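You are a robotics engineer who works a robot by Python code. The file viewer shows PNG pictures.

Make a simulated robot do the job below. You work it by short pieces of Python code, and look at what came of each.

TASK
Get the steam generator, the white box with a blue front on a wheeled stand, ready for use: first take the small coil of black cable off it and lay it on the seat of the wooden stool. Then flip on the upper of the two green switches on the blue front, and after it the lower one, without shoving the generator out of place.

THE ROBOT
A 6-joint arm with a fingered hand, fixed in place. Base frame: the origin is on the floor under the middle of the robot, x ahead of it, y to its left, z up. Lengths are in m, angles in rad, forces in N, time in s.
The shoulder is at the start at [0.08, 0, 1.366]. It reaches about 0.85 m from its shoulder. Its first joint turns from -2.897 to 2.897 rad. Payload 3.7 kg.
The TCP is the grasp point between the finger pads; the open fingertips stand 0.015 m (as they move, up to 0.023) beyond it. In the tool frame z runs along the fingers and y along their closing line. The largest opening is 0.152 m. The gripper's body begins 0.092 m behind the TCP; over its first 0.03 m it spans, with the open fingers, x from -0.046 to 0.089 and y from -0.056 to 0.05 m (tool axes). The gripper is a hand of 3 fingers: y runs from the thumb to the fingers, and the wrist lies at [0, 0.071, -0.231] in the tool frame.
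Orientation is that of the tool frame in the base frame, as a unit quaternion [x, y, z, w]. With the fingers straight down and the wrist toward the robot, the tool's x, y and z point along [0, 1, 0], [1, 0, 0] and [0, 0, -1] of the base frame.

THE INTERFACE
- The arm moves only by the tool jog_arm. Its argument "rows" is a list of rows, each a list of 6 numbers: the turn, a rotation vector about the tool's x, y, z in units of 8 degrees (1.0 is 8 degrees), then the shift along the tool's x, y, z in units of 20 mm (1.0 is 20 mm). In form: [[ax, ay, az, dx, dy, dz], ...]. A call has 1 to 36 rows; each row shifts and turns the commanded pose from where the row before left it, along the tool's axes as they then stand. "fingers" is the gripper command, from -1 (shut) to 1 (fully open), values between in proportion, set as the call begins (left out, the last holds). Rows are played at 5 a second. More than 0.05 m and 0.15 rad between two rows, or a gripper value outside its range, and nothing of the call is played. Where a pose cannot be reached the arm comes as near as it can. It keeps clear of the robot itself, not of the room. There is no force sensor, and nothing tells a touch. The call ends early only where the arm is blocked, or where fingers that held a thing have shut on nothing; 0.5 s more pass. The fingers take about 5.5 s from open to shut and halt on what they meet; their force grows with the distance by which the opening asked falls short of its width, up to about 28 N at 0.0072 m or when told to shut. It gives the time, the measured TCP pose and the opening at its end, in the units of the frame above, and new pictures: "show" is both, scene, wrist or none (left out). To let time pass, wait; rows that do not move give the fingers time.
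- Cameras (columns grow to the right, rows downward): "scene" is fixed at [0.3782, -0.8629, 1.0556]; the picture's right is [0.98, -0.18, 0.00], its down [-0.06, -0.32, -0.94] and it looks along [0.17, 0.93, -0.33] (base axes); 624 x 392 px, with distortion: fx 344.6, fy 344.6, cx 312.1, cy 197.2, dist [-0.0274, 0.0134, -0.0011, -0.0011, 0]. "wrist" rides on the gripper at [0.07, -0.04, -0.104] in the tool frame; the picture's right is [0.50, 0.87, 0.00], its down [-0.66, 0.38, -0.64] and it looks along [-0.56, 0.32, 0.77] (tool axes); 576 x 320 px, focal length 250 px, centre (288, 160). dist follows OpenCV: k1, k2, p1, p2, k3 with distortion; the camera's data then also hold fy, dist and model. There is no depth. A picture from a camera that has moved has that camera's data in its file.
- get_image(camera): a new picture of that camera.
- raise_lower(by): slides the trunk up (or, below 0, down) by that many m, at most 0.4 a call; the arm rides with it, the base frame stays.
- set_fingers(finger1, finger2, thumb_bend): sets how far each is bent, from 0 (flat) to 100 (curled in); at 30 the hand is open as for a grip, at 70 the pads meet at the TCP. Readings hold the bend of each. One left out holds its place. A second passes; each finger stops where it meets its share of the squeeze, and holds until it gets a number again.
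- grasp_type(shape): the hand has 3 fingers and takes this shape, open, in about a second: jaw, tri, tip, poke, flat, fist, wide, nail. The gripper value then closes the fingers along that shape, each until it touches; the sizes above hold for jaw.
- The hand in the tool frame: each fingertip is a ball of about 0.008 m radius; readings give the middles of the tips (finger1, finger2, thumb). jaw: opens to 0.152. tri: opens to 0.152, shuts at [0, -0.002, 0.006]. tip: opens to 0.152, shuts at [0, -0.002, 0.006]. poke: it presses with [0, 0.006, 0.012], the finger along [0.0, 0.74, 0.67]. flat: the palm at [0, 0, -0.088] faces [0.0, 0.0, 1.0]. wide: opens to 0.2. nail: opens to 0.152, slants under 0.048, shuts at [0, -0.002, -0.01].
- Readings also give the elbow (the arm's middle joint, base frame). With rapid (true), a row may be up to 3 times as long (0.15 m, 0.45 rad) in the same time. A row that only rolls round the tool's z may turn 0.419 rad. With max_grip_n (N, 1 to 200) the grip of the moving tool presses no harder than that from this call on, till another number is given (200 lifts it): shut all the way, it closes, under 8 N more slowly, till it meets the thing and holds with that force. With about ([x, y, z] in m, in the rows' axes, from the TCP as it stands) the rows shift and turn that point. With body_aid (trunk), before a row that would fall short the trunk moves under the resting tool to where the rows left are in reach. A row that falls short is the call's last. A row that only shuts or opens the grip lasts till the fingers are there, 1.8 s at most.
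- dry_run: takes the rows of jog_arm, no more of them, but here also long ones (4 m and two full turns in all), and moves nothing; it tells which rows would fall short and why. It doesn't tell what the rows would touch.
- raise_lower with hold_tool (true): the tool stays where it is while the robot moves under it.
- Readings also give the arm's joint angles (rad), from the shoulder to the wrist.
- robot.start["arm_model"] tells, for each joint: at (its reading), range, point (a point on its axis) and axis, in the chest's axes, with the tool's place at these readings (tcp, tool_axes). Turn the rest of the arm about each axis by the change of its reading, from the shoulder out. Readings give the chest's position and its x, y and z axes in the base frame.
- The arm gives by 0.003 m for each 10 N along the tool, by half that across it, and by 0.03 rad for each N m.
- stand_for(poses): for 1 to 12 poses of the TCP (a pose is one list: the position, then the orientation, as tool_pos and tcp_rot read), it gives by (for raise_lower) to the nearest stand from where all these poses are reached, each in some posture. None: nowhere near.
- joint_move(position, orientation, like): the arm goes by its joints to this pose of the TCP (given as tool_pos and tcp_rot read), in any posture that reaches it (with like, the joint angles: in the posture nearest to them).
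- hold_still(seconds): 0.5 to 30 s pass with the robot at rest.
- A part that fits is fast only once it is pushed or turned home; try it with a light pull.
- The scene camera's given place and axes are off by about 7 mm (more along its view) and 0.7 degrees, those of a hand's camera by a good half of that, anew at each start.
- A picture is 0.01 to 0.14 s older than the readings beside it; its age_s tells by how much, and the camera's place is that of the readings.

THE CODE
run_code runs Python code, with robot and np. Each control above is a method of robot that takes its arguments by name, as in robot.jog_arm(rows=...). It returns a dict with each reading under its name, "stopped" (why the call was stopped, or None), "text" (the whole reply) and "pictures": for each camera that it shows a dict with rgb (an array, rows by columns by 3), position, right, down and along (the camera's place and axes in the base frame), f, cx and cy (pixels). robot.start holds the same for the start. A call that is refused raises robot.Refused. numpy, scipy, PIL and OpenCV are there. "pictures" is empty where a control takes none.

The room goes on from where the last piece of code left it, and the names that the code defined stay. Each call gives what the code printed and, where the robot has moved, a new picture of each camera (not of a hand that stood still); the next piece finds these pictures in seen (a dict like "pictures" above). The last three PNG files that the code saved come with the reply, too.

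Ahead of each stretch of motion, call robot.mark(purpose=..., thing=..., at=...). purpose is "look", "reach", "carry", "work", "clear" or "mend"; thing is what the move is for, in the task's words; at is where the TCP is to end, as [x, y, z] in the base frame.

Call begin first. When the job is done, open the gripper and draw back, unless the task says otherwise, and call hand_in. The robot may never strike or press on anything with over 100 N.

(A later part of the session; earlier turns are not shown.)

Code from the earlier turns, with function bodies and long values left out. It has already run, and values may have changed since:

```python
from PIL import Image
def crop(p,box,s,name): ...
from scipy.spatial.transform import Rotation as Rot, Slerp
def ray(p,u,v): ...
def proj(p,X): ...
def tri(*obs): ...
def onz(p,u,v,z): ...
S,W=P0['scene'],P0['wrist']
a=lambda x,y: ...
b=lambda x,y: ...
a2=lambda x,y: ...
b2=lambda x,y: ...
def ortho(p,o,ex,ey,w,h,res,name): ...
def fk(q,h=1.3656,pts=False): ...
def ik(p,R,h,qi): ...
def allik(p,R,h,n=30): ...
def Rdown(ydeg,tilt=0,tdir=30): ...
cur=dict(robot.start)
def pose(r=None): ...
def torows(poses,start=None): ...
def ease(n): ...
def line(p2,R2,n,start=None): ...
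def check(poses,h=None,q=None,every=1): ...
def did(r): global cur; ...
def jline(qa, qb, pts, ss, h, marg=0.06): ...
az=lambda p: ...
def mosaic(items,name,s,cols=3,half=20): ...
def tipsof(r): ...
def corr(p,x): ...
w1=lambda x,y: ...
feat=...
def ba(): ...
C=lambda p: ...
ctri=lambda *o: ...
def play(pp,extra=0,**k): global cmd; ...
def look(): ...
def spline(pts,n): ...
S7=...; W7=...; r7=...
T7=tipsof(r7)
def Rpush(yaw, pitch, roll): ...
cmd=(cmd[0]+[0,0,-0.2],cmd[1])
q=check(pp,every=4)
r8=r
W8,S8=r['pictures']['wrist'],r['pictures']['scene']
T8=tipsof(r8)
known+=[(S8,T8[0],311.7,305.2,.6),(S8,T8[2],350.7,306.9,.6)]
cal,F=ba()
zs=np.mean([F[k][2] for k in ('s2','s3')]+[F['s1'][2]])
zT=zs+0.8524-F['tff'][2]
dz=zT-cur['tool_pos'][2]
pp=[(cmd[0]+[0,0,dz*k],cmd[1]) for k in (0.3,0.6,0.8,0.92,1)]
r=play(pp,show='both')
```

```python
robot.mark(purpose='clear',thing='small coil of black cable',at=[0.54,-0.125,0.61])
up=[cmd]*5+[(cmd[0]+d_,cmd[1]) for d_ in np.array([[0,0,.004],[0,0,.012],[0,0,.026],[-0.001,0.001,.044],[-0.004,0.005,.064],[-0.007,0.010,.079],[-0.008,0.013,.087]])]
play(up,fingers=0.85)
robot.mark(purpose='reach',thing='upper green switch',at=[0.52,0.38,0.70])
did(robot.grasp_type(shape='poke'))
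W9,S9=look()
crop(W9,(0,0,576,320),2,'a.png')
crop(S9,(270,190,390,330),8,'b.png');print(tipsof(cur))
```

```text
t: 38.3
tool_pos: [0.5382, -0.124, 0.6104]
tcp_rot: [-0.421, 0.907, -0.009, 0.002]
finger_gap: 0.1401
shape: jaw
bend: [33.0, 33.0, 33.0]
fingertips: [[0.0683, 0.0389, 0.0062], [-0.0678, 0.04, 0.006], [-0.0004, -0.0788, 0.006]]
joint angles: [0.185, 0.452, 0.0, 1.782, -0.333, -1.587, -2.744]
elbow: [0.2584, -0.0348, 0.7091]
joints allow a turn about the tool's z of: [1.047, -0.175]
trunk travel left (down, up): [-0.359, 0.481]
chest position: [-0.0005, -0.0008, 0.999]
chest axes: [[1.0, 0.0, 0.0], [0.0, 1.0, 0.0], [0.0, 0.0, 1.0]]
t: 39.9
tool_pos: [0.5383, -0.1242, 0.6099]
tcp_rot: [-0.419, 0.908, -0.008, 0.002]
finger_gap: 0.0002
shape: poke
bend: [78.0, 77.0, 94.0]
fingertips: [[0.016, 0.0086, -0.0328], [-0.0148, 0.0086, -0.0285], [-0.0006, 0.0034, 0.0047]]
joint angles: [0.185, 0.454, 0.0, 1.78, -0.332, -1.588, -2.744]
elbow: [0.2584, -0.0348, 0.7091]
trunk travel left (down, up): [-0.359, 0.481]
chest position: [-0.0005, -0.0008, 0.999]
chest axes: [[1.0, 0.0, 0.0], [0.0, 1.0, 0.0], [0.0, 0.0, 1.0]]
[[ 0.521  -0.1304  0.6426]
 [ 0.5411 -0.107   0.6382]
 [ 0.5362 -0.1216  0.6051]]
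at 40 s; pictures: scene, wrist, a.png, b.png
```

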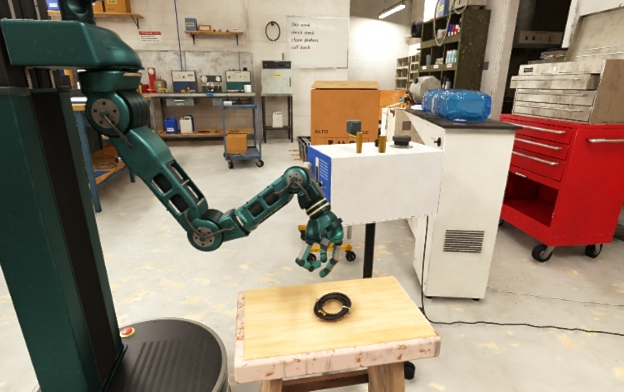

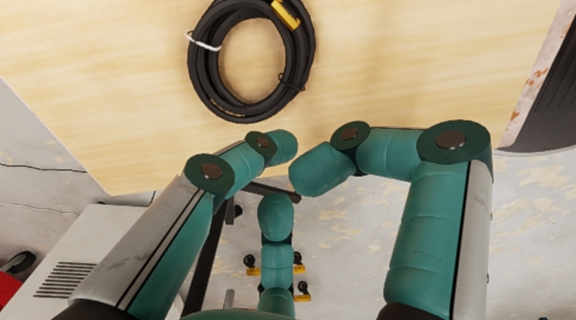

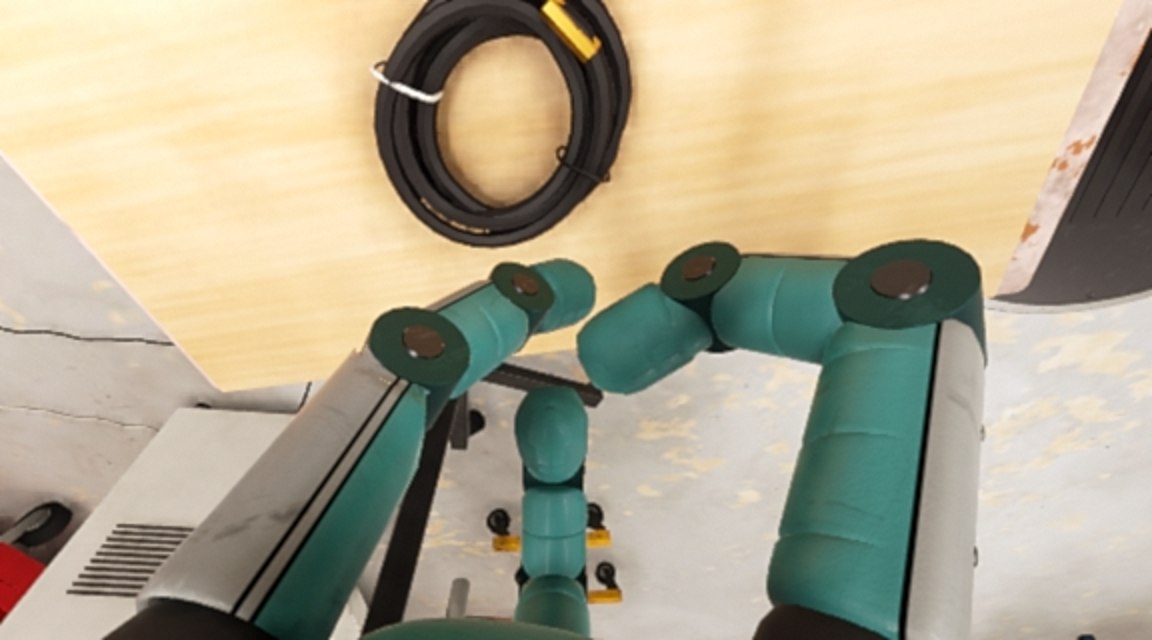

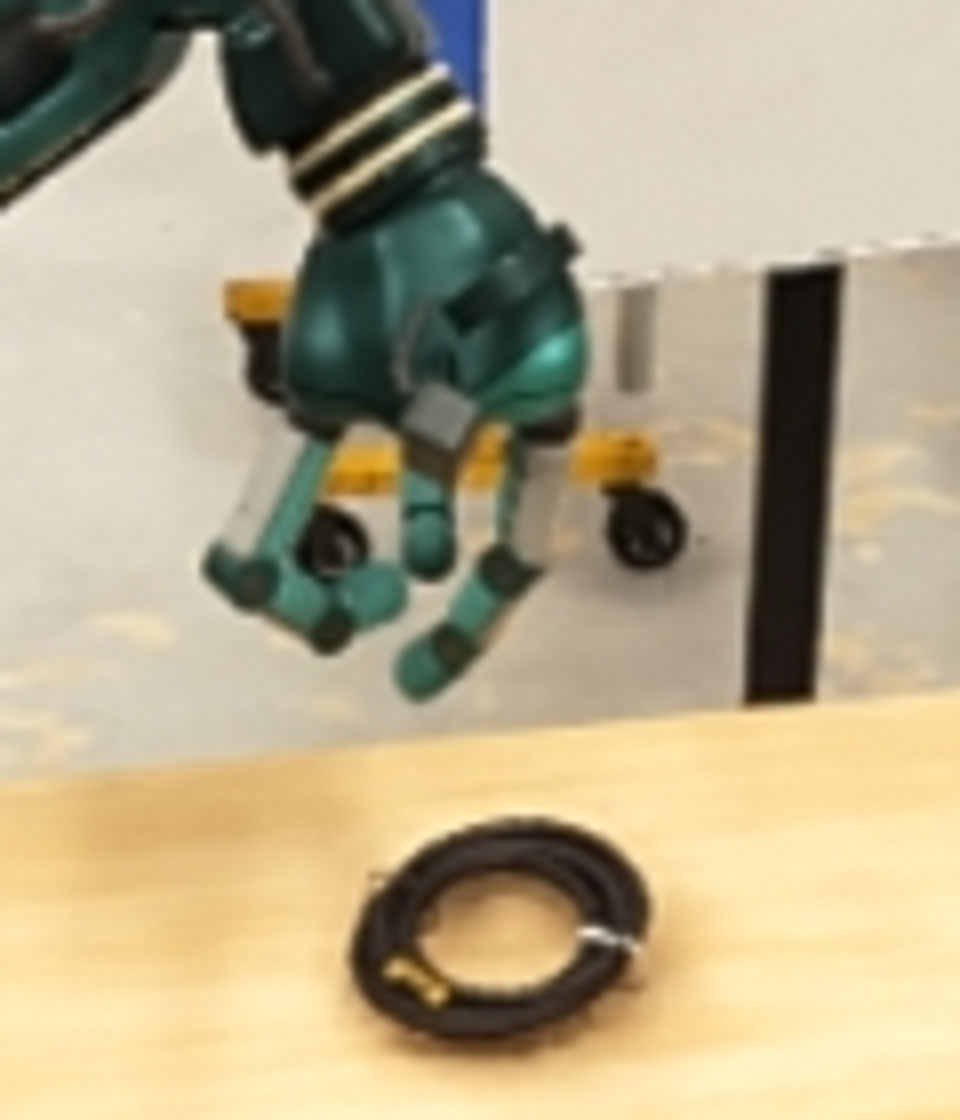

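```python
e_=F['tff']-F['tfn'];e_[2]=0;e_/=np.linalg.norm(e_);L=e_;D=np.array([L[1],-L[0],0]);print(L,D)
print(ctri(a(168,580),b(365,255)),ctri(a(170,505),b(392,325)))
yaw=np.degrees(np.arctan2(D[1],D[0]))
Rp=Rpush(yaw,15,0)
pre=np.array([0.582,0.390,0.702])-D*0.065
h=cur['chest position'][2];qa=np.array(cur['joint angles'])
qb,e=ik(pre,Rp,h,[-1,.55,0,1.6,-.5,-1.7,.65]);print(qb,e)
ss=ease(26)
print('joint path')
for s in ss[::3]:
    p,R=fk(qa+(qb-qa)*s,h);print(p,R[:,2],round((F['tff']-p)@D,3))
pts=spline([cmd[0],[0.505,0.12,0.675],[0.498,0.29,0.698],pre],ss)
pp=[(p,R) for p,(_,R) in zip(pts,line(pre,Rp,26,start=cmd))]
check(pp,every=2)
rows=torows(pp,cmd);print(np.linalg.norm(np.array(rows)[:,:3],axis=1).max()*np.radians(8))
print(robot.dry_run(rows=rows)['text'])
```

```text
[-0.1423  0.9898  0.    ] [0.9898 0.1423 0.    ]
(array([0.5816, 0.3916, 0.643 ]), [0.0, 0.0]) (array([0.5819, 0.3913, 0.693 ]), [0.0011, 0.0011])
[-0.981   0.4751  0.      1.6938 -0.4456 -1.7156  0.6698] 1.46705964963641e-08
joint path
[ 0.5427 -0.1134  0.6115] [ 0.0274  0.01   -0.9996] 0.122
[ 0.5738 -0.0292  0.6138] [ 0.1691  0.1826 -0.9685] 0.08
[0.6    0.0613 0.6243] [ 0.3301  0.3418 -0.8799] 0.041
[0.6156 0.1438 0.6408] [ 0.4844  0.4487 -0.751 ] 0.014
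[0.6198 0.2155 0.66  ] [ 0.6255  0.4937 -0.6042] -0.001
[0.6122 0.2749 0.6784] [ 0.7481  0.4756 -0.4628] -0.002
[0.5926 0.3216 0.693 ] [ 0.8474  0.4007 -0.3484] 0.011
[0.561  0.3564 0.7013] [ 0.9184  0.2821 -0.2773] 0.037
[0.5231 0.3785 0.7023] [ 0.9537  0.1542 -0.2582] 0.072
0 [ 0.5386 -0.1182  0.6128] [ 0.18  0.45  0.    1.79 -0.33 -1.6  -2.71] 0.0
2 [ 0.5319 -0.0841  0.624 ] [ 0.14  0.45  0.    1.86 -0.34 -1.72 -2.54] 0.0
4 [ 0.5245 -0.043   0.6366] [ 0.09  0.43  0.    1.95 -0.34 -1.85 -2.32] 0.0
6 [ 0.5179 -0.0015  0.6481] [ 0.04  0.41  0.    2.03 -0.34 -1.96 -2.09] 0.0
8 [0.5123 0.0402 0.6586] [-0.03  0.36  0.    2.11 -0.32 -2.01 -1.84] 0.0069
9 [0.51   0.0611 0.6633] [-0.07  0.33  0.    2.15 -0.3  -2.01 -1.7 ] 0.0124
10 [0.5079 0.0821 0.6678] [-0.11  0.29  0.    2.19 -0.29 -2.01 -1.55] 0.0163
11 [0.5062 0.1032 0.6719] [-0.16  0.27  0.    2.21 -0.27 -2.01 -1.4 ] 0.0187
12 [0.5047 0.1243 0.6758] [-0.22  0.24  0.    2.23 -0.27 -2.01 -1.25] 0.0197
13 [0.5034 0.1456 0.6794] [-0.28  0.23  0.    2.24 -0.27 -2.01 -1.09] 0.0196
14 [0.5022 0.167  0.683 ] [-0.35  0.22  0.    2.25 -0.27 -2.01 -0.93] 0.0187
15 [0.501  0.1885 0.6864] [-0.42  0.21  0.    2.25 -0.28 -2.01 -0.76] 0.0168
16 [0.5    0.2101 0.6896] [-0.5   0.22  0.    2.23 -0.29 -2.01 -0.6 ] 0.0142
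17 [0.4991 0.2317 0.6924] [-0.57  0.23  0.    2.21 -0.31 -2.01 -0.43] 0.0108
18 [0.4985 0.2533 0.6949] [-0.65  0.25  0.    2.18 -0.32 -2.01 -0.27] 0.0065
19 [0.4981 0.2748 0.6969] [-0.72  0.29  0.    2.14 -0.34 -2.01 -0.11] 0.0014
20 [0.4981 0.2961 0.6984] [-0.79  0.31  0.    2.08 -0.36 -1.97  0.05] 0.0
22 [0.5051 0.3385 0.7007] [-0.9   0.37  0.    1.92 -0.4  -1.86  0.36] 0.0
24 [0.5155 0.3737 0.7019] [-0.97  0.46  0.    1.74 -0.44 -1.74  0.62] 0.0
25 [0.5177 0.3807 0.702 ] [-0.98  0.48  0.    1.69 -0.45 -1.72  0.67] 0.0
0.10359478980635803
would fall short: row 9, 10, 11, 12, 13, 14, 16 (row 9: joint 5 at its end (1 is at the shoulder); short by 0.022 m and 0.105 rad; another posture of the arm reaches the last pose; with body_aid the robot looks for a place from which the rows are in reach)
fingertips at the last pose, as now bent (base frame): [[0.487, 0.394, 0.721], [0.493, 0.363, 0.72], [0.523, 0.383, 0.706]]
at 40 s; pictures: scene, wrist
```

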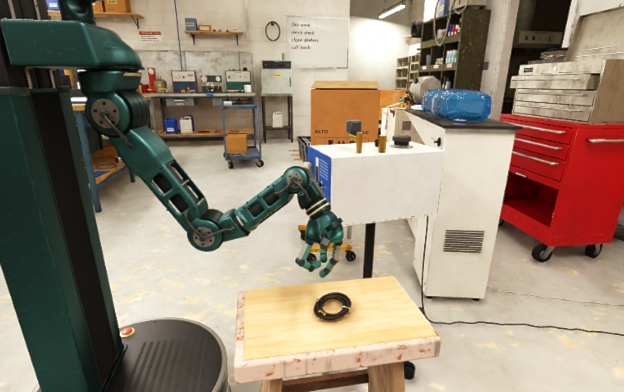

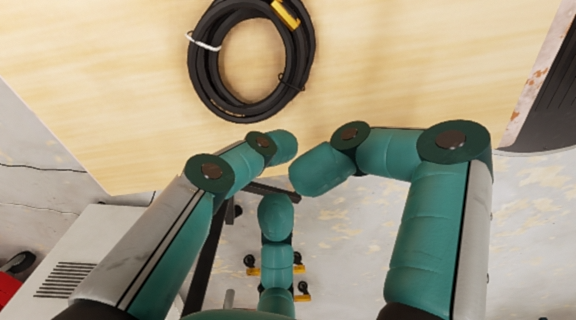

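```python
ss=ease(22)
pts=spline([cmd[0],[0.525,0.12,0.655],[0.515,0.29,0.688],pre],ss)
pp=[]
for p,(_,R),s in zip(pts,line(pre,Rp,22,start=cmd),ss):
    a_=az(p);ax=np.array([np.sin(a_),-np.cos(a_),0])
    pp.append((p,Rot.from_rotvec(ax*np.radians(11)*np.sin(np.pi*s)).as_matrix()@R))
check(pp,every=2)
hp=np.array([[0,0.006,0.013],[.06,.035,-.035],[-.06,.035,-.035],[.089,-.056,-.092],[.089,-.056,-.14],[0,-.05,-.06],[-.05,-.05,-.1],[0,-.06,-.15],[0,.071,-.231]])
print([round(float(((F['tff']-(p+hp@R.T))@D).min()),3) for p,R in pp])
rows=torows(pp,cmd);print(np.linalg.norm(np.array(rows)[:,:3],axis=1).max()*np.radians(8))
print(robot.dry_run(rows=rows)['text'])
```

```text
0 [ 0.5395 -0.1166  0.6119] [ 0.18  0.45  0.    1.79 -0.33 -1.59 -2.7 ] 0.0
2 [ 0.5368 -0.0744  0.6194] [ 0.13  0.41  0.    1.89 -0.34 -1.67 -2.46] 0.0
4 [ 0.5337 -0.0238  0.6284] [ 0.06  0.35  0.    2.01 -0.33 -1.74 -2.17] 0.0
6 [0.5306 0.0267 0.6377] [-0.01  0.29  0.    2.1  -0.3  -1.79 -1.86] 0.0
8 [0.5276 0.0773 0.647 ] [-0.1   0.23  0.    2.17 -0.27 -1.81 -1.52] 0.0
10 [0.5245 0.1278 0.6565] [-0.22  0.18  0.    2.2  -0.25 -1.81 -1.17] 0.0
12 [0.5208 0.1782 0.6665] [-0.37  0.15  0.    2.21 -0.25 -1.8  -0.79] 0.0
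14 [0.5171 0.2286 0.6766] [-0.54  0.16  0.    2.17 -0.28 -1.8  -0.41] 0.0
16 [0.5151 0.2791 0.6861] [-0.71  0.22  0.    2.08 -0.33 -1.79 -0.03] 0.0
18 [0.5155 0.3298 0.6945] [-0.86  0.33  0.    1.93 -0.39 -1.76  0.32] 0.0
20 [0.5172 0.3723 0.7008] [-0.96  0.45  0.    1.74 -0.44 -1.73  0.61] 0.0
21 [0.5177 0.3807 0.702 ] [-0.98  0.48  0.    1.69 -0.45 -1.72  0.67] 0.0
[0.059, 0.063, 0.069, 0.077, 0.085, 0.087, 0.086, 0.085, 0.085, 0.086, 0.087, 0.088, 0.089, 0.09, 0.087, 0.084, 0.081, 0.077, 0.072, 0.068, 0.064, 0.063]
0.1350006111782914
every row is in reach
fingertips at the last pose, as now bent (base frame): [[0.487, 0.393, 0.721], [0.494, 0.363, 0.72], [0.524, 0.382, 0.706]]
at 40 s; pictures: scene, wrist
```

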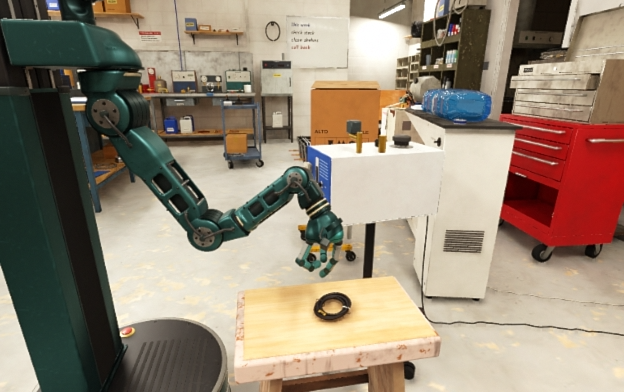

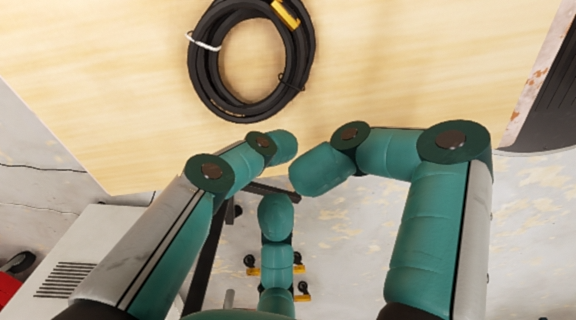

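```python
robot.mark(purpose='reach',thing='upper green switch',at=[float(x) for x in pre])
r=play(pp,show='both');r10=r
W10,S10=r['pictures']['wrist'],r['pictures']['scene']
crop(W10,(0,0,576,320),2,'a.png')
crop(S10,(260,140,350,230),10,'b.png');print(tipsof(cur))
O=F['tff']
def panel(p,off,name):
    return ortho(C(p),O-D*off+L*0.02+[0,0,-0.06],-L,[0,0,-1],0.14,0.18,0.0002,name)
panel(W10,0.012,'c.png');
```

```text
t: 44.9
tool_pos: [0.5178, 0.3814, 0.7029]
tcp_rot: [0.521, 0.599, 0.459, 0.398]
finger_gap: 0.0002
shape: poke
bend: [78.0, 78.0, 90.0]
fingertips: [[0.0168, 0.0095, -0.034], [-0.0165, 0.0105, -0.0328], [-0.0004, 0.0001, 0.0056]]
joint angles: [-0.983, 0.483, 0.0, 1.688, -0.445, -1.723, 0.672]
elbow: [0.1844, 0.1596, 0.7154]
joints allow a turn about the tool's z of: [1.92, -3.84]
trunk travel left (down, up): [-0.359, 0.481]
chest position: [-0.0005, -0.0008, 0.999]
chest axes: [[1.0, 0.0, 0.0], [0.0, 1.0, 0.0], [0.0, 0.0, 1.0]]
[[0.4854 0.3938 0.721 ]
 [0.4915 0.361  0.7216]
 [0.5232 0.3818 0.7015]]
at 45 s; pictures: scene, wrist, a.png, b.png, c.png
```

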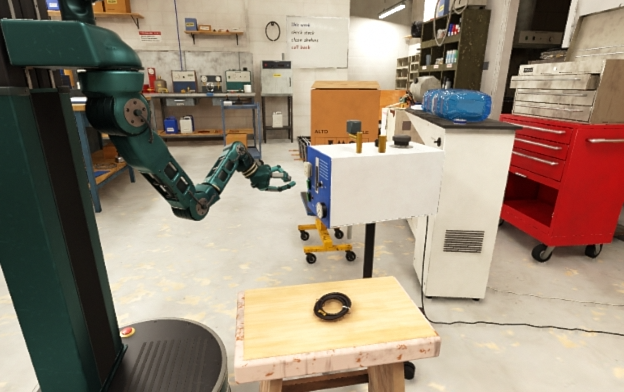

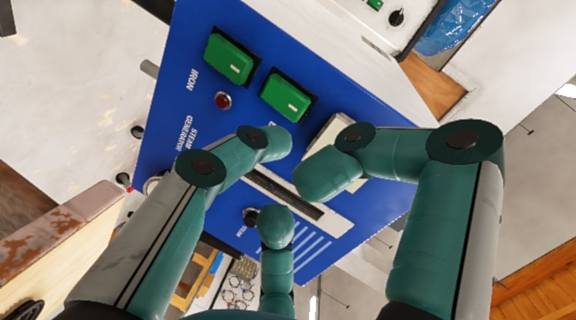

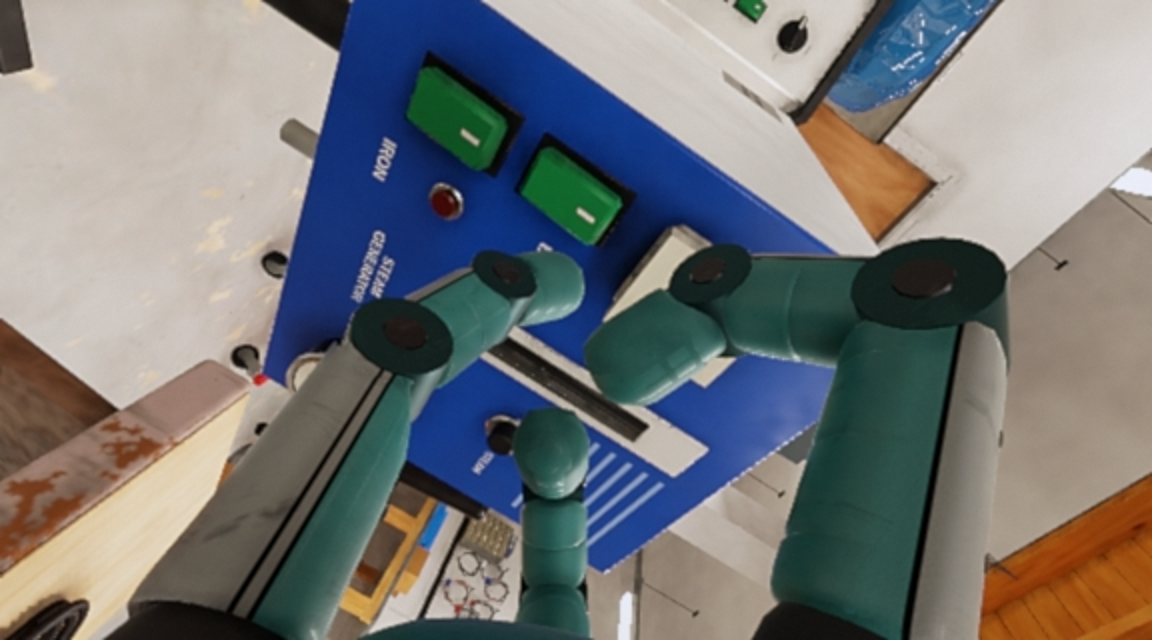

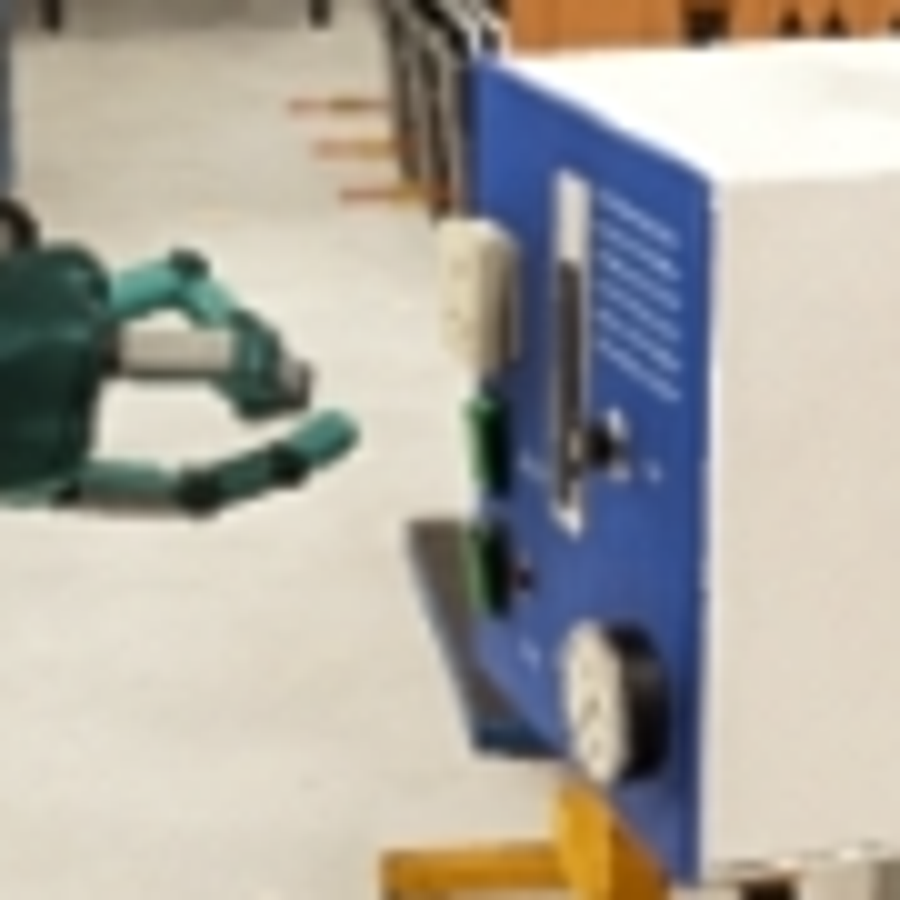

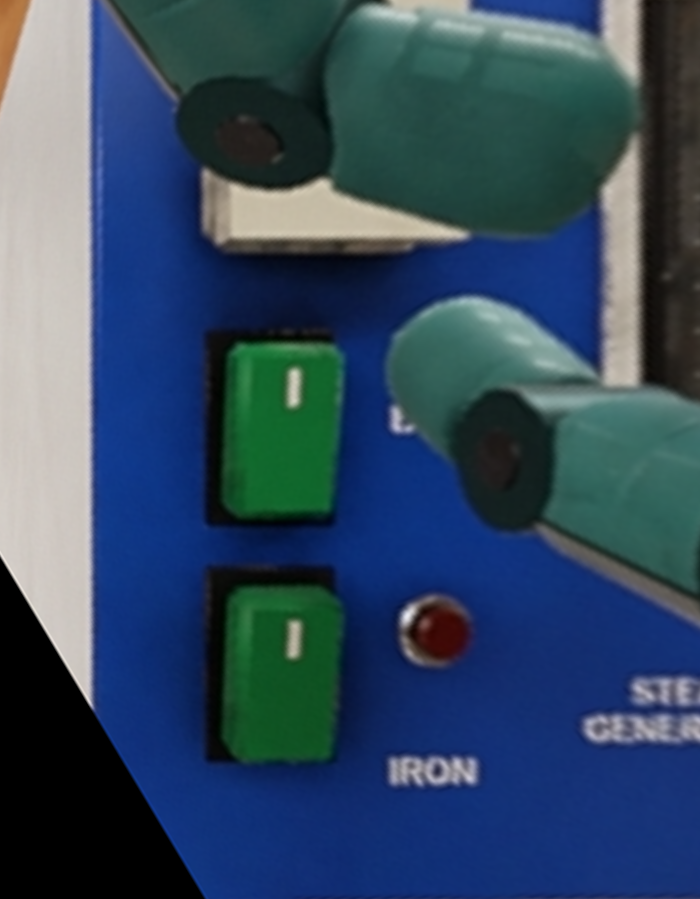

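```python
def blob(p,u,v,r=6):
    u0,v0=int(u)-r,int(v)-r;g=p['rgb'][v0:v0+2*r+1,u0:u0+2*r+1,0].astype(float);g=np.clip(g-np.median(g)-25,0,None)
    yy,xx=np.mgrid[:g.shape[0],:g.shape[1]];return (p,u0+(g*xx).sum()/g.sum()+.5,v0+(g*yy).sum()/g.sum()+.5)
feat['Iu']=[(W,335+388/20,85+613/20),blob(W10,292.8,108),(S,307.3,182)]
feat['Il']=[(W,335+290/20,85+372/20),blob(W10,235,68.3),(S,307.2,194.6)]
feat['lamp']=[(W,335+200/20,85+675/20),(W10,222,101.3),(S,296+322/20,170+558/20)]
feat['tfn'].append((W10,302.5,286.5))
known+=[(S10,tipsof(r10)[2],293.6,183.1,.6)]
cal,F=ba()
for k in ('Iu','Il','lamp'): print(k,F[k],(F[k]-F['tff'])@D,(F[k]-F['tff'])@L, ctri(*feat[k][:2]))
```

```text
k [-0.1  0.1] k [-0.4 -0.1] k [ 0.3 -0.5] k [ 0.5 -0.5] k [-0.3 -0.4] k [-0.6  0.1] k [-1.4  0.1] k [-4.9 -2.1] k [-0.1  0.6] k [-0.3 -0.4] k [-1.4  1.6] k [0.2 0.1] k [-0.5  0.4] k [0.2 0. ] k [0.  0.2] k [-0.1 -0.3] k [-0.4  0. ] k [-0.3  0.3] tfn [-0.3 -0.3] tfn [-0.2  0.2] tfn [-0.1 -0.3] tff [0.6 0.1] tff [-0.  -0.1] tff [-0.2 -0.4] tff [0.2 0.4] gauge [ 0.4 -0.2] gauge [-0.3 -0.2] yel [0.1 0.3] yel [0.9 0.1] yel [-1.1  0. ] yel [ 0.9 -0. ] s1 [ 0.3 -0.9] s1 [0.2 0.2] s1 [-1.   0.1] s1 [0.4 0. ] s2 [-0.6 -0.2] s2 [ 0.3 -0. ] s3 [0.2 0.2] s3 [-0.2  0.1] loop [ 0.6 -0. ] loop [-0.3  0. ] loop [ 0.4 -0.1] knob [ 0.1 -0.1] knob [-0. -0.] tie [ 0.7 -0. ] tie [ 0.4 -0.1] Iu [-0.3  0.3] Iu [ 0.2 -0.1] Iu [-0.1  0.9] Il [-0.3  0.3] Il [ 0.1 -0.1] Il [-0.1  0.4] lamp [-0.1 -0.2] lamp [0. 0.] lamp [ 0.3 -0. ] 
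[ 0.0162 -0.0122 -0.0059  0.0011 -0.002  -0.0055  0.0061 -0.0004 -0.0008
  0.0057  0.001  -0.0015]
tfn [0.6216 0.1894 0.8349] [0.0012 0.0018 0.0011]
tff [0.5886 0.4274 0.8364] [0.0006 0.0009 0.0012]
gauge [0.5943 0.2316 0.6443] [0.002  0.0025 0.0025]
yel [0.6481 0.314  0.8514] [0.0006 0.0007 0.0016]
s1 [ 0.337  -0.0137  0.508 ] [0.0013 0.0018 0.0013]
s2 [ 0.3369 -0.2753  0.5092] [0.0018 0.0031 0.0027]
s3 [ 0.7746 -0.0139  0.5092] [0.0024 0.003  0.0027]
loop [0.6263 0.3503 0.849 ] [0.0006 0.0008 0.0015]
knob [0.5992 0.2579 0.7284] [0.0019 0.0023 0.0023]
tie [0.6751 0.3592 0.8442] [0.0009 0.001  0.0018]
Iu [0.5779 0.389  0.6991] [0.0017 0.0008 0.0007]
Il [0.5773 0.3892 0.6501] [0.0019 0.0008 0.0009]
lamp [0.5924 0.3565 0.6482] [0.0019 0.0011 0.0009]
Iu [0.5779 0.389  0.6991] -0.016132628631781592 -0.03648184078741327 (array([0.5779, 0.3893, 0.6989]), [0.0004, 0.0004])
Il [0.5773 0.3892 0.6501] -0.016665131217789092 -0.03622390015937711 (array([0.5774, 0.3895, 0.65  ]), [0.0005, 0.0005])
lamp [0.5924 0.3565 0.6482] -0.006398321550986992 -0.07072611447799643 (array([0.5929, 0.3562, 0.6481]), [0.0001, 0.0001])
at 45 s; pictures: none, as the robot has not moved
```

```python
tip=np.array(cur['fingertips'][2])
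def at(mark,depth):  # TCP for the ball's front at this depth past the mark
    return mark+[0,0,0.0015]+D*(depth-0.008)-Rp@tip
MU=np.array([0.5778,0.3892,0.699]);ML=np.array([0.5776,0.3893,0.650])
err=pose()[0]-cmd[0];print(err)
pp=[(at(MU,d_)-err*0.5,Rp) for d_ in (-0.040,-0.028,-0.016,-0.008,-0.003,0.0,0.002,0.004,0.006)]
robot.mark(purpose='work',thing='upper green switch',at=[float(x) for x in pp[-1][0]])
r=play(pp,show='both');print(cmd[0],tipsof(cur)[2],(tipsof(cur)[2]-MU)@D+0.008)
crop(r['pictures']['wrist'],(130,30,380,220),4,'a.png')
crop(r['pictures']['scene'],(280,155,340,215),15,'b.png')
```

```text
[0.0001 0.0007 0.0009]
t: 46.8
tool_pos: [0.5657, 0.388, 0.7025]
tcp_rot: [0.52, 0.601, 0.458, 0.397]
finger_gap: 0.0002
shape: poke
bend: [78.0, 78.0, 90.0]
fingertips: [[0.0168, 0.0095, -0.034], [-0.0165, 0.0105, -0.0328], [0.0005, 0.0003, 0.0061]]
joint angles: [-0.901, 0.574, 0.0, 1.52, -0.403, -1.627, 0.641]
elbow: [0.2139, 0.1693, 0.7337]
joints allow a turn about the tool's z of: [1.92, -3.84]
trunk travel left (down, up): [-0.359, 0.481]
chest position: [-0.0011, -0.0005, 0.999]
chest axes: [[1.0, 0.0004, 0.0011], [-0.0004, 1.0, 0.0001], [-0.0011, -0.0001, 1.0]]
[0.5703 0.3882 0.7014] [0.5715 0.3893 0.7012] 0.0018140931005470214
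at 47 s; pictures: scene, wrist, a.png, b.png
```

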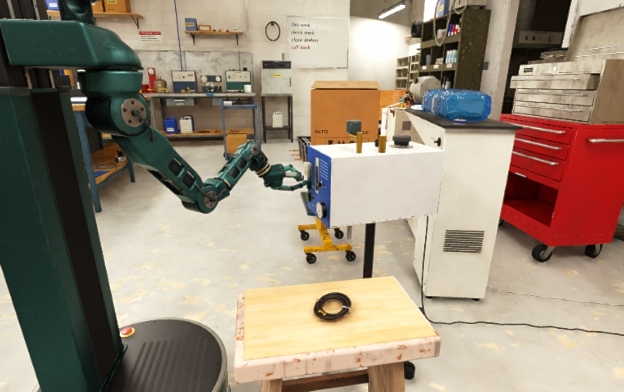

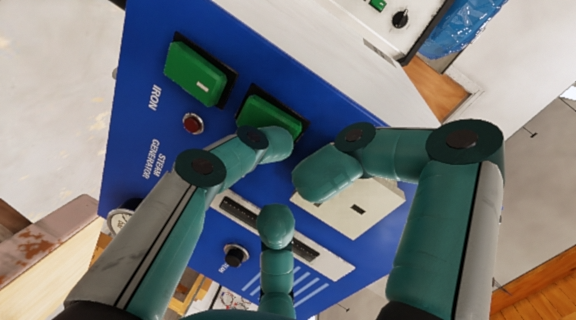

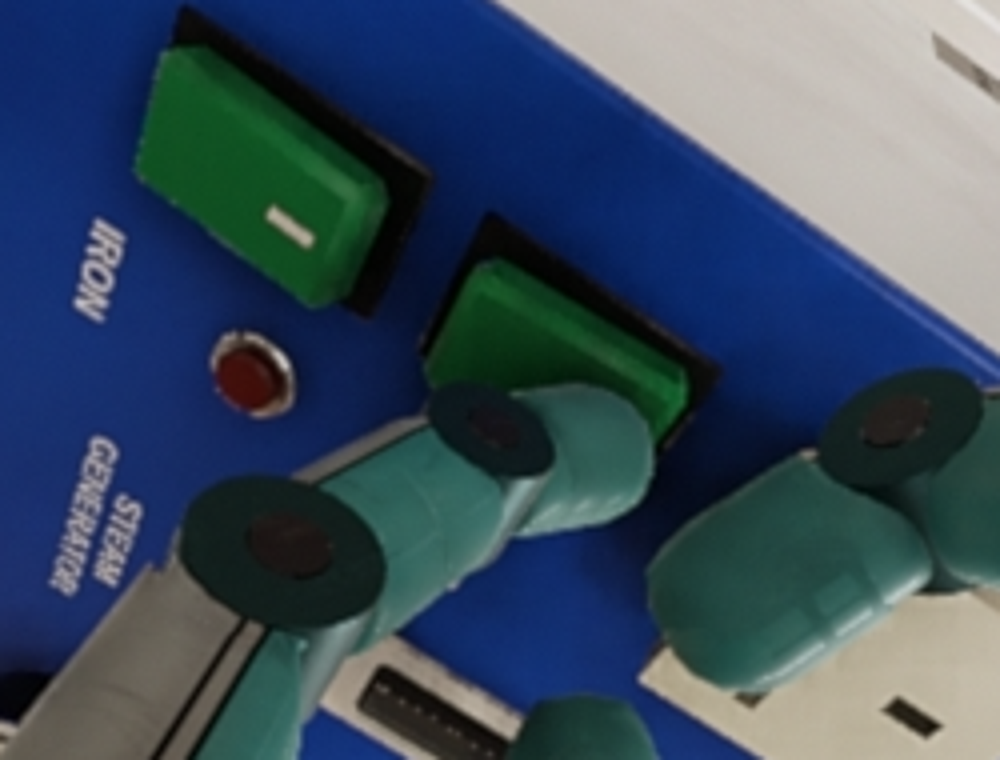

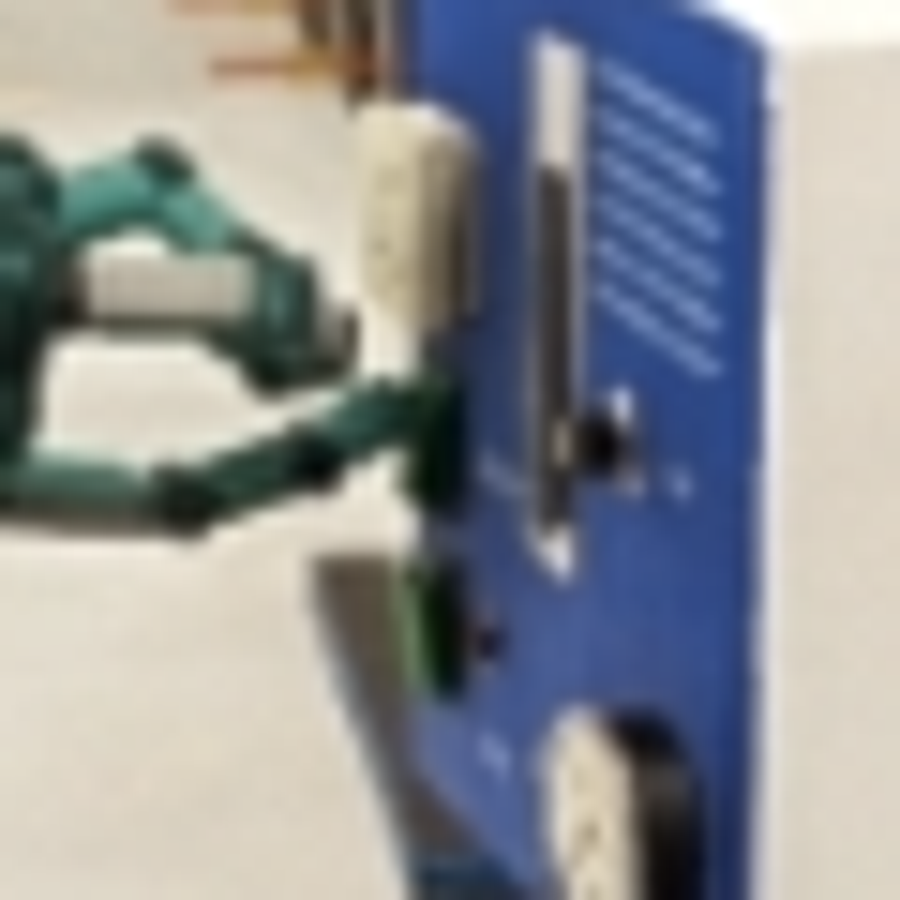

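```python
W11=r['pictures']['wrist']
pp=[(at(MU+(ML-MU)*k,d_)-err*0.5,Rp) for k,d_ in ((0,0.0),(0.0,-0.010),(0.12,-0.020),(0.38,-0.026),(0.68,-0.026),(0.91,-0.023),(1,-0.019))]
robot.mark(purpose='reach',thing='lower green switch',at=[float(x) for x in pp[-1][0]])
r=play(pp,show='both');print(cmd[0],tipsof(cur)[2]);W12=r['pictures']['wrist']
crop(W12,(170,50,420,240),4,'a.png')
crop(r['pictures']['scene'],(280,155,340,215),15,'b.png')
panel(W12,0.016,'c.png');
```

```text
t: 48.7
tool_pos: [0.5469, 0.3857, 0.6547]
tcp_rot: [0.521, 0.599, 0.458, 0.398]
finger_gap: 0.0002
shape: poke
bend: [78.0, 78.0, 91.0]
fingertips: [[0.0168, 0.0095, -0.034], [-0.0165, 0.0105, -0.0328], [0.0002, -0.0005, 0.007]]
joint angles: [-0.934, 0.483, 0.0, 1.494, -0.419, -1.525, 0.714]
elbow: [0.1924, 0.1521, 0.7129]
joints allow a turn about the tool's z of: [1.745, -4.014]
trunk travel left (down, up): [-0.359, 0.481]
chest position: [0.0007, 0.0007, 0.9987]
chest axes: [[1.0, 0.0001, 0.0], [-0.0001, 1.0, -0.0001], [0.0, 0.0001, 1.0]]
[0.5454 0.3848 0.6524] [0.5534 0.3868 0.6524]
at 49 s; pictures: scene, wrist, a.png, b.png, c.png
```

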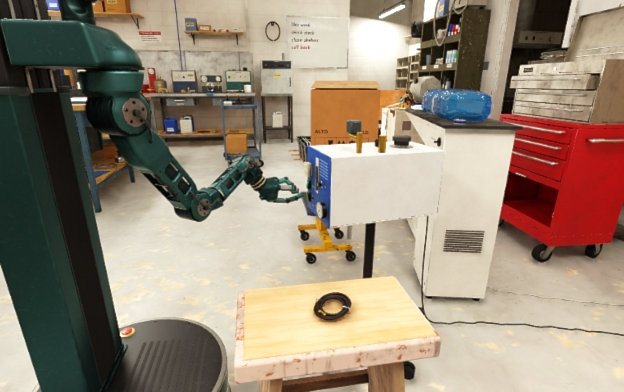

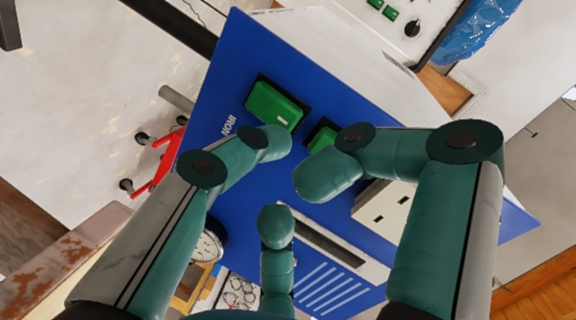

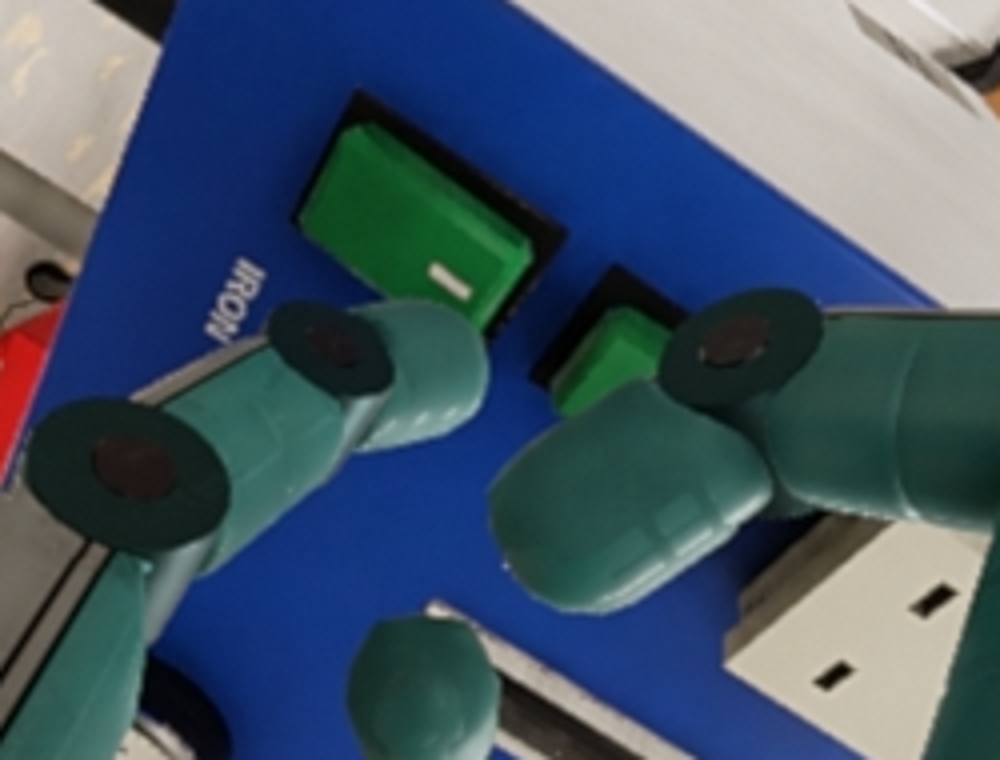

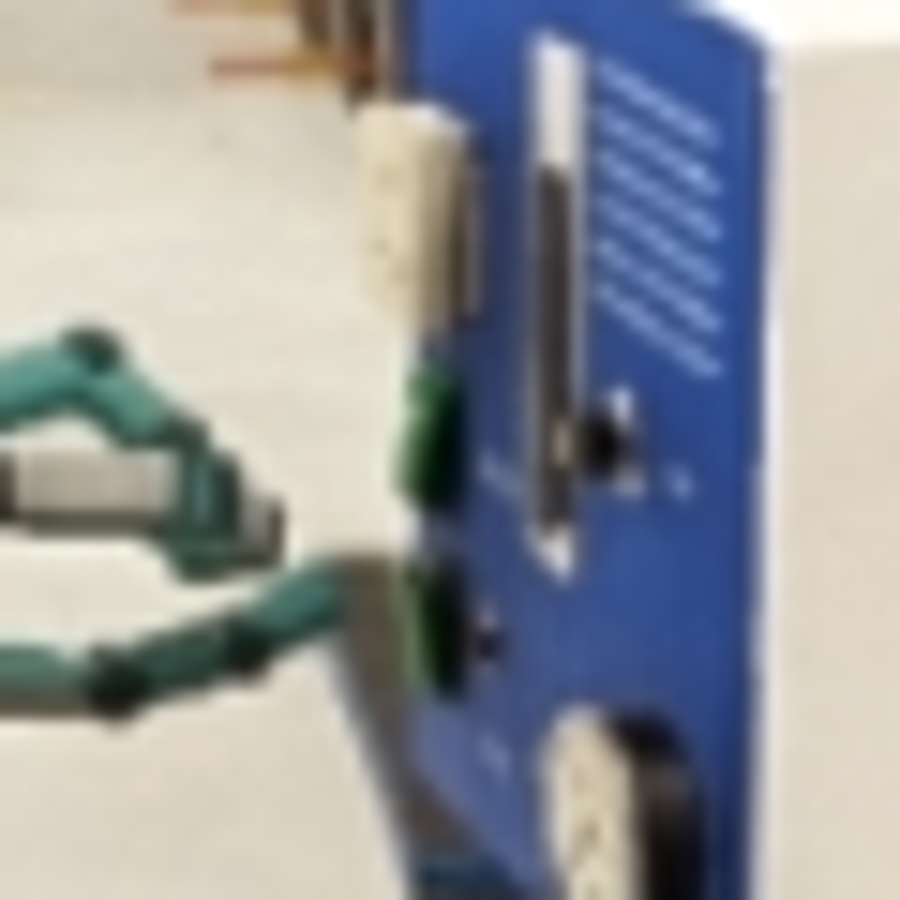

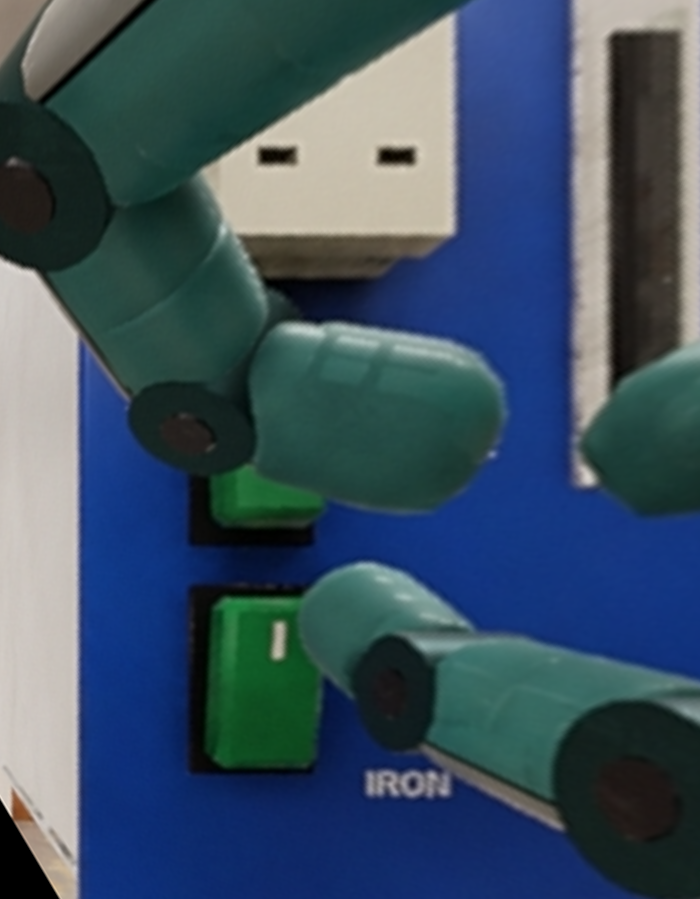

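```python
pp=[(at(ML,d_)-err*0.5,Rp) for d_ in (-0.013,-0.007,-0.003,0.0,0.002,0.004)]
robot.mark(purpose='work',thing='lower green switch',at=[float(x) for x in pp[-1][0]])
r=play(pp,show='both');print(cmd[0],tipsof(cur)[2],(tipsof(cur)[2]-ML)@D+0.008)
crop(r['pictures']['wrist'],(170,50,420,240),4,'a.png')
crop(r['pictures']['scene'],(280,155,340,215),15,'b.png')
```

```text
t: 50.2
tool_pos: [0.5662, 0.3881, 0.6537]
tcp_rot: [0.521, 0.601, 0.458, 0.398]
finger_gap: 0.0002
shape: poke
bend: [78.0, 78.0, 89.0]
fingertips: [[0.0168, 0.0095, -0.034], [-0.0165, 0.0105, -0.0328], [0.0001, -0.0002, 0.0062]]
joint angles: [-0.902, 0.525, 0.0, 1.412, -0.405, -1.482, 0.702]
elbow: [0.2038, 0.1592, 0.7209]
joints allow a turn about the tool's z of: [1.745, -4.014]
trunk travel left (down, up): [-0.359, 0.481]
chest position: [0.0002, 0.0006, 0.9987]
chest axes: [[1.0, 0.0002, 0.0005], [-0.0002, 1.0, 0.0], [-0.0005, 0.0, 1.0]]
[0.5681 0.388  0.6524] [0.5721 0.389  0.6519] 0.0024721319591217332
at 50 s; pictures: scene, wrist, a.png, b.png
```

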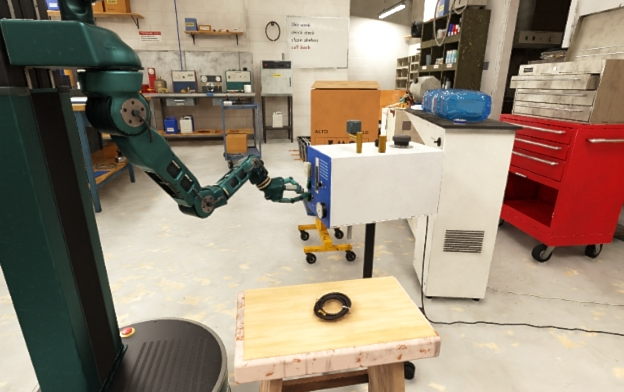

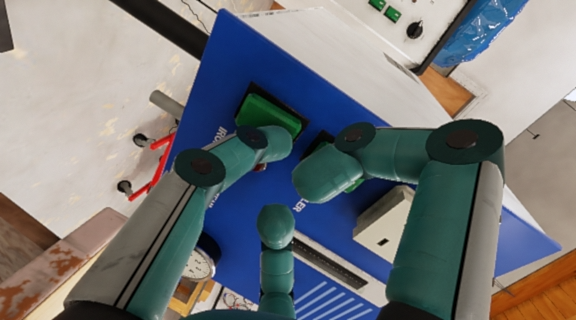

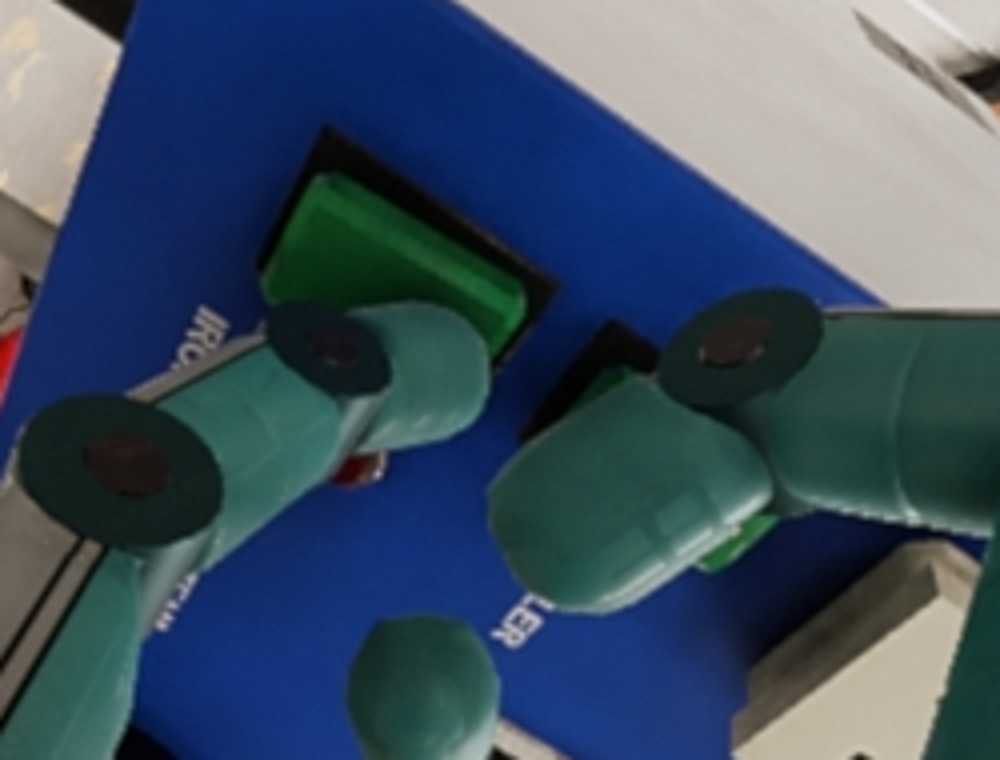

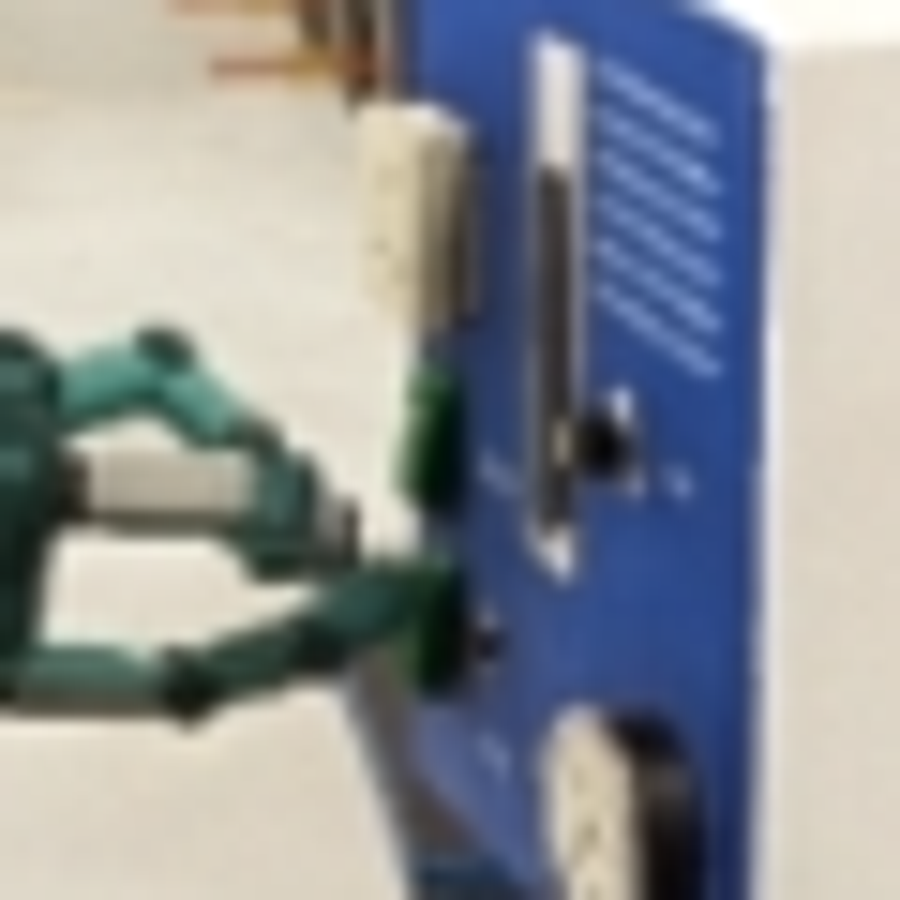

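```python
end=cmd[0]-D*0.11+[0,0,0.03]
pp=line(end,Rp,7,start=cmd);check(pp,every=6)
robot.mark(purpose='clear',thing='lower green switch',at=[float(x) for x in end])
r=play(pp,show='both');W13=r['pictures']['wrist']
did(robot.grasp_type(shape='jaw'))
W14,S14=look()
i1=panel(W10,0.004,'t.png');i2=panel(W14,0.004,'t.png')
Image.fromarray(np.hstack([i1,i2])).save('a.png')
mosaic([(S,311,190),(S14,311,190)],'b.png',15,2,20)
Image.fromarray(np.clip(np.abs(S14['rgb'].astype(int)-S['rgb'])*3,0,255).astype(np.uint8)).resize((1248,784)).save('c.png')
```

```text
0 [0.5609 0.387  0.6544] [-0.91  0.51  0.    1.44 -0.41 -1.49  0.7 ] 0.0
6 [0.4593 0.3724 0.6824] [-1.09  0.35  0.    1.82 -0.5  -1.76  0.75] 0.0
t: 52.1
tool_pos: [0.4599, 0.3731, 0.6838]
tcp_rot: [0.521, 0.6, 0.458, 0.398]
finger_gap: 0.0002
shape: poke
bend: [78.0, 78.0, 91.0]
fingertips: [[0.0168, 0.0095, -0.034], [-0.0165, 0.0105, -0.0328], [0.0, 0.0004, 0.0074]]
joint angles: [-1.096, 0.361, 0.0, 1.819, -0.496, -1.772, 0.752]
elbow: [0.149, 0.1354, 0.6902]
joints allow a turn about the tool's z of: [1.92, -3.84]
trunk travel left (down, up): [-0.359, 0.481]
chest position: [0.0007, 0.0007, 0.9987]
chest axes: [[1.0, 0.0, -0.0001], [0.0, 1.0, -0.0001], [0.0001, 0.0001, 1.0]]
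t: 53.0
tool_pos: [0.46, 0.3734, 0.684]
tcp_rot: [0.521, 0.6, 0.458, 0.398]
finger_gap: 0.1481
shape: jaw
bend: [31.0, 31.0, 31.0]
fingertips: [[0.0703, 0.0408, 0.0071], [-0.0716, 0.0413, 0.0068], [-0.0009, -0.0808, 0.0077]]
joint angles: [-1.096, 0.361, 0.0, 1.819, -0.496, -1.772, 0.752]
elbow: [0.1474, 0.137, 0.6924]
trunk travel left (down, up): [-0.359, 0.481]
chest position: [0.0007, 0.0007, 0.9987]
chest axes: [[1.0, 0.0, 0.0], [0.0, 1.0, -0.0001], [0.0, 0.0001, 1.0]]
at 53 s; pictures: scene, wrist, a.png, b.png, c.png
```

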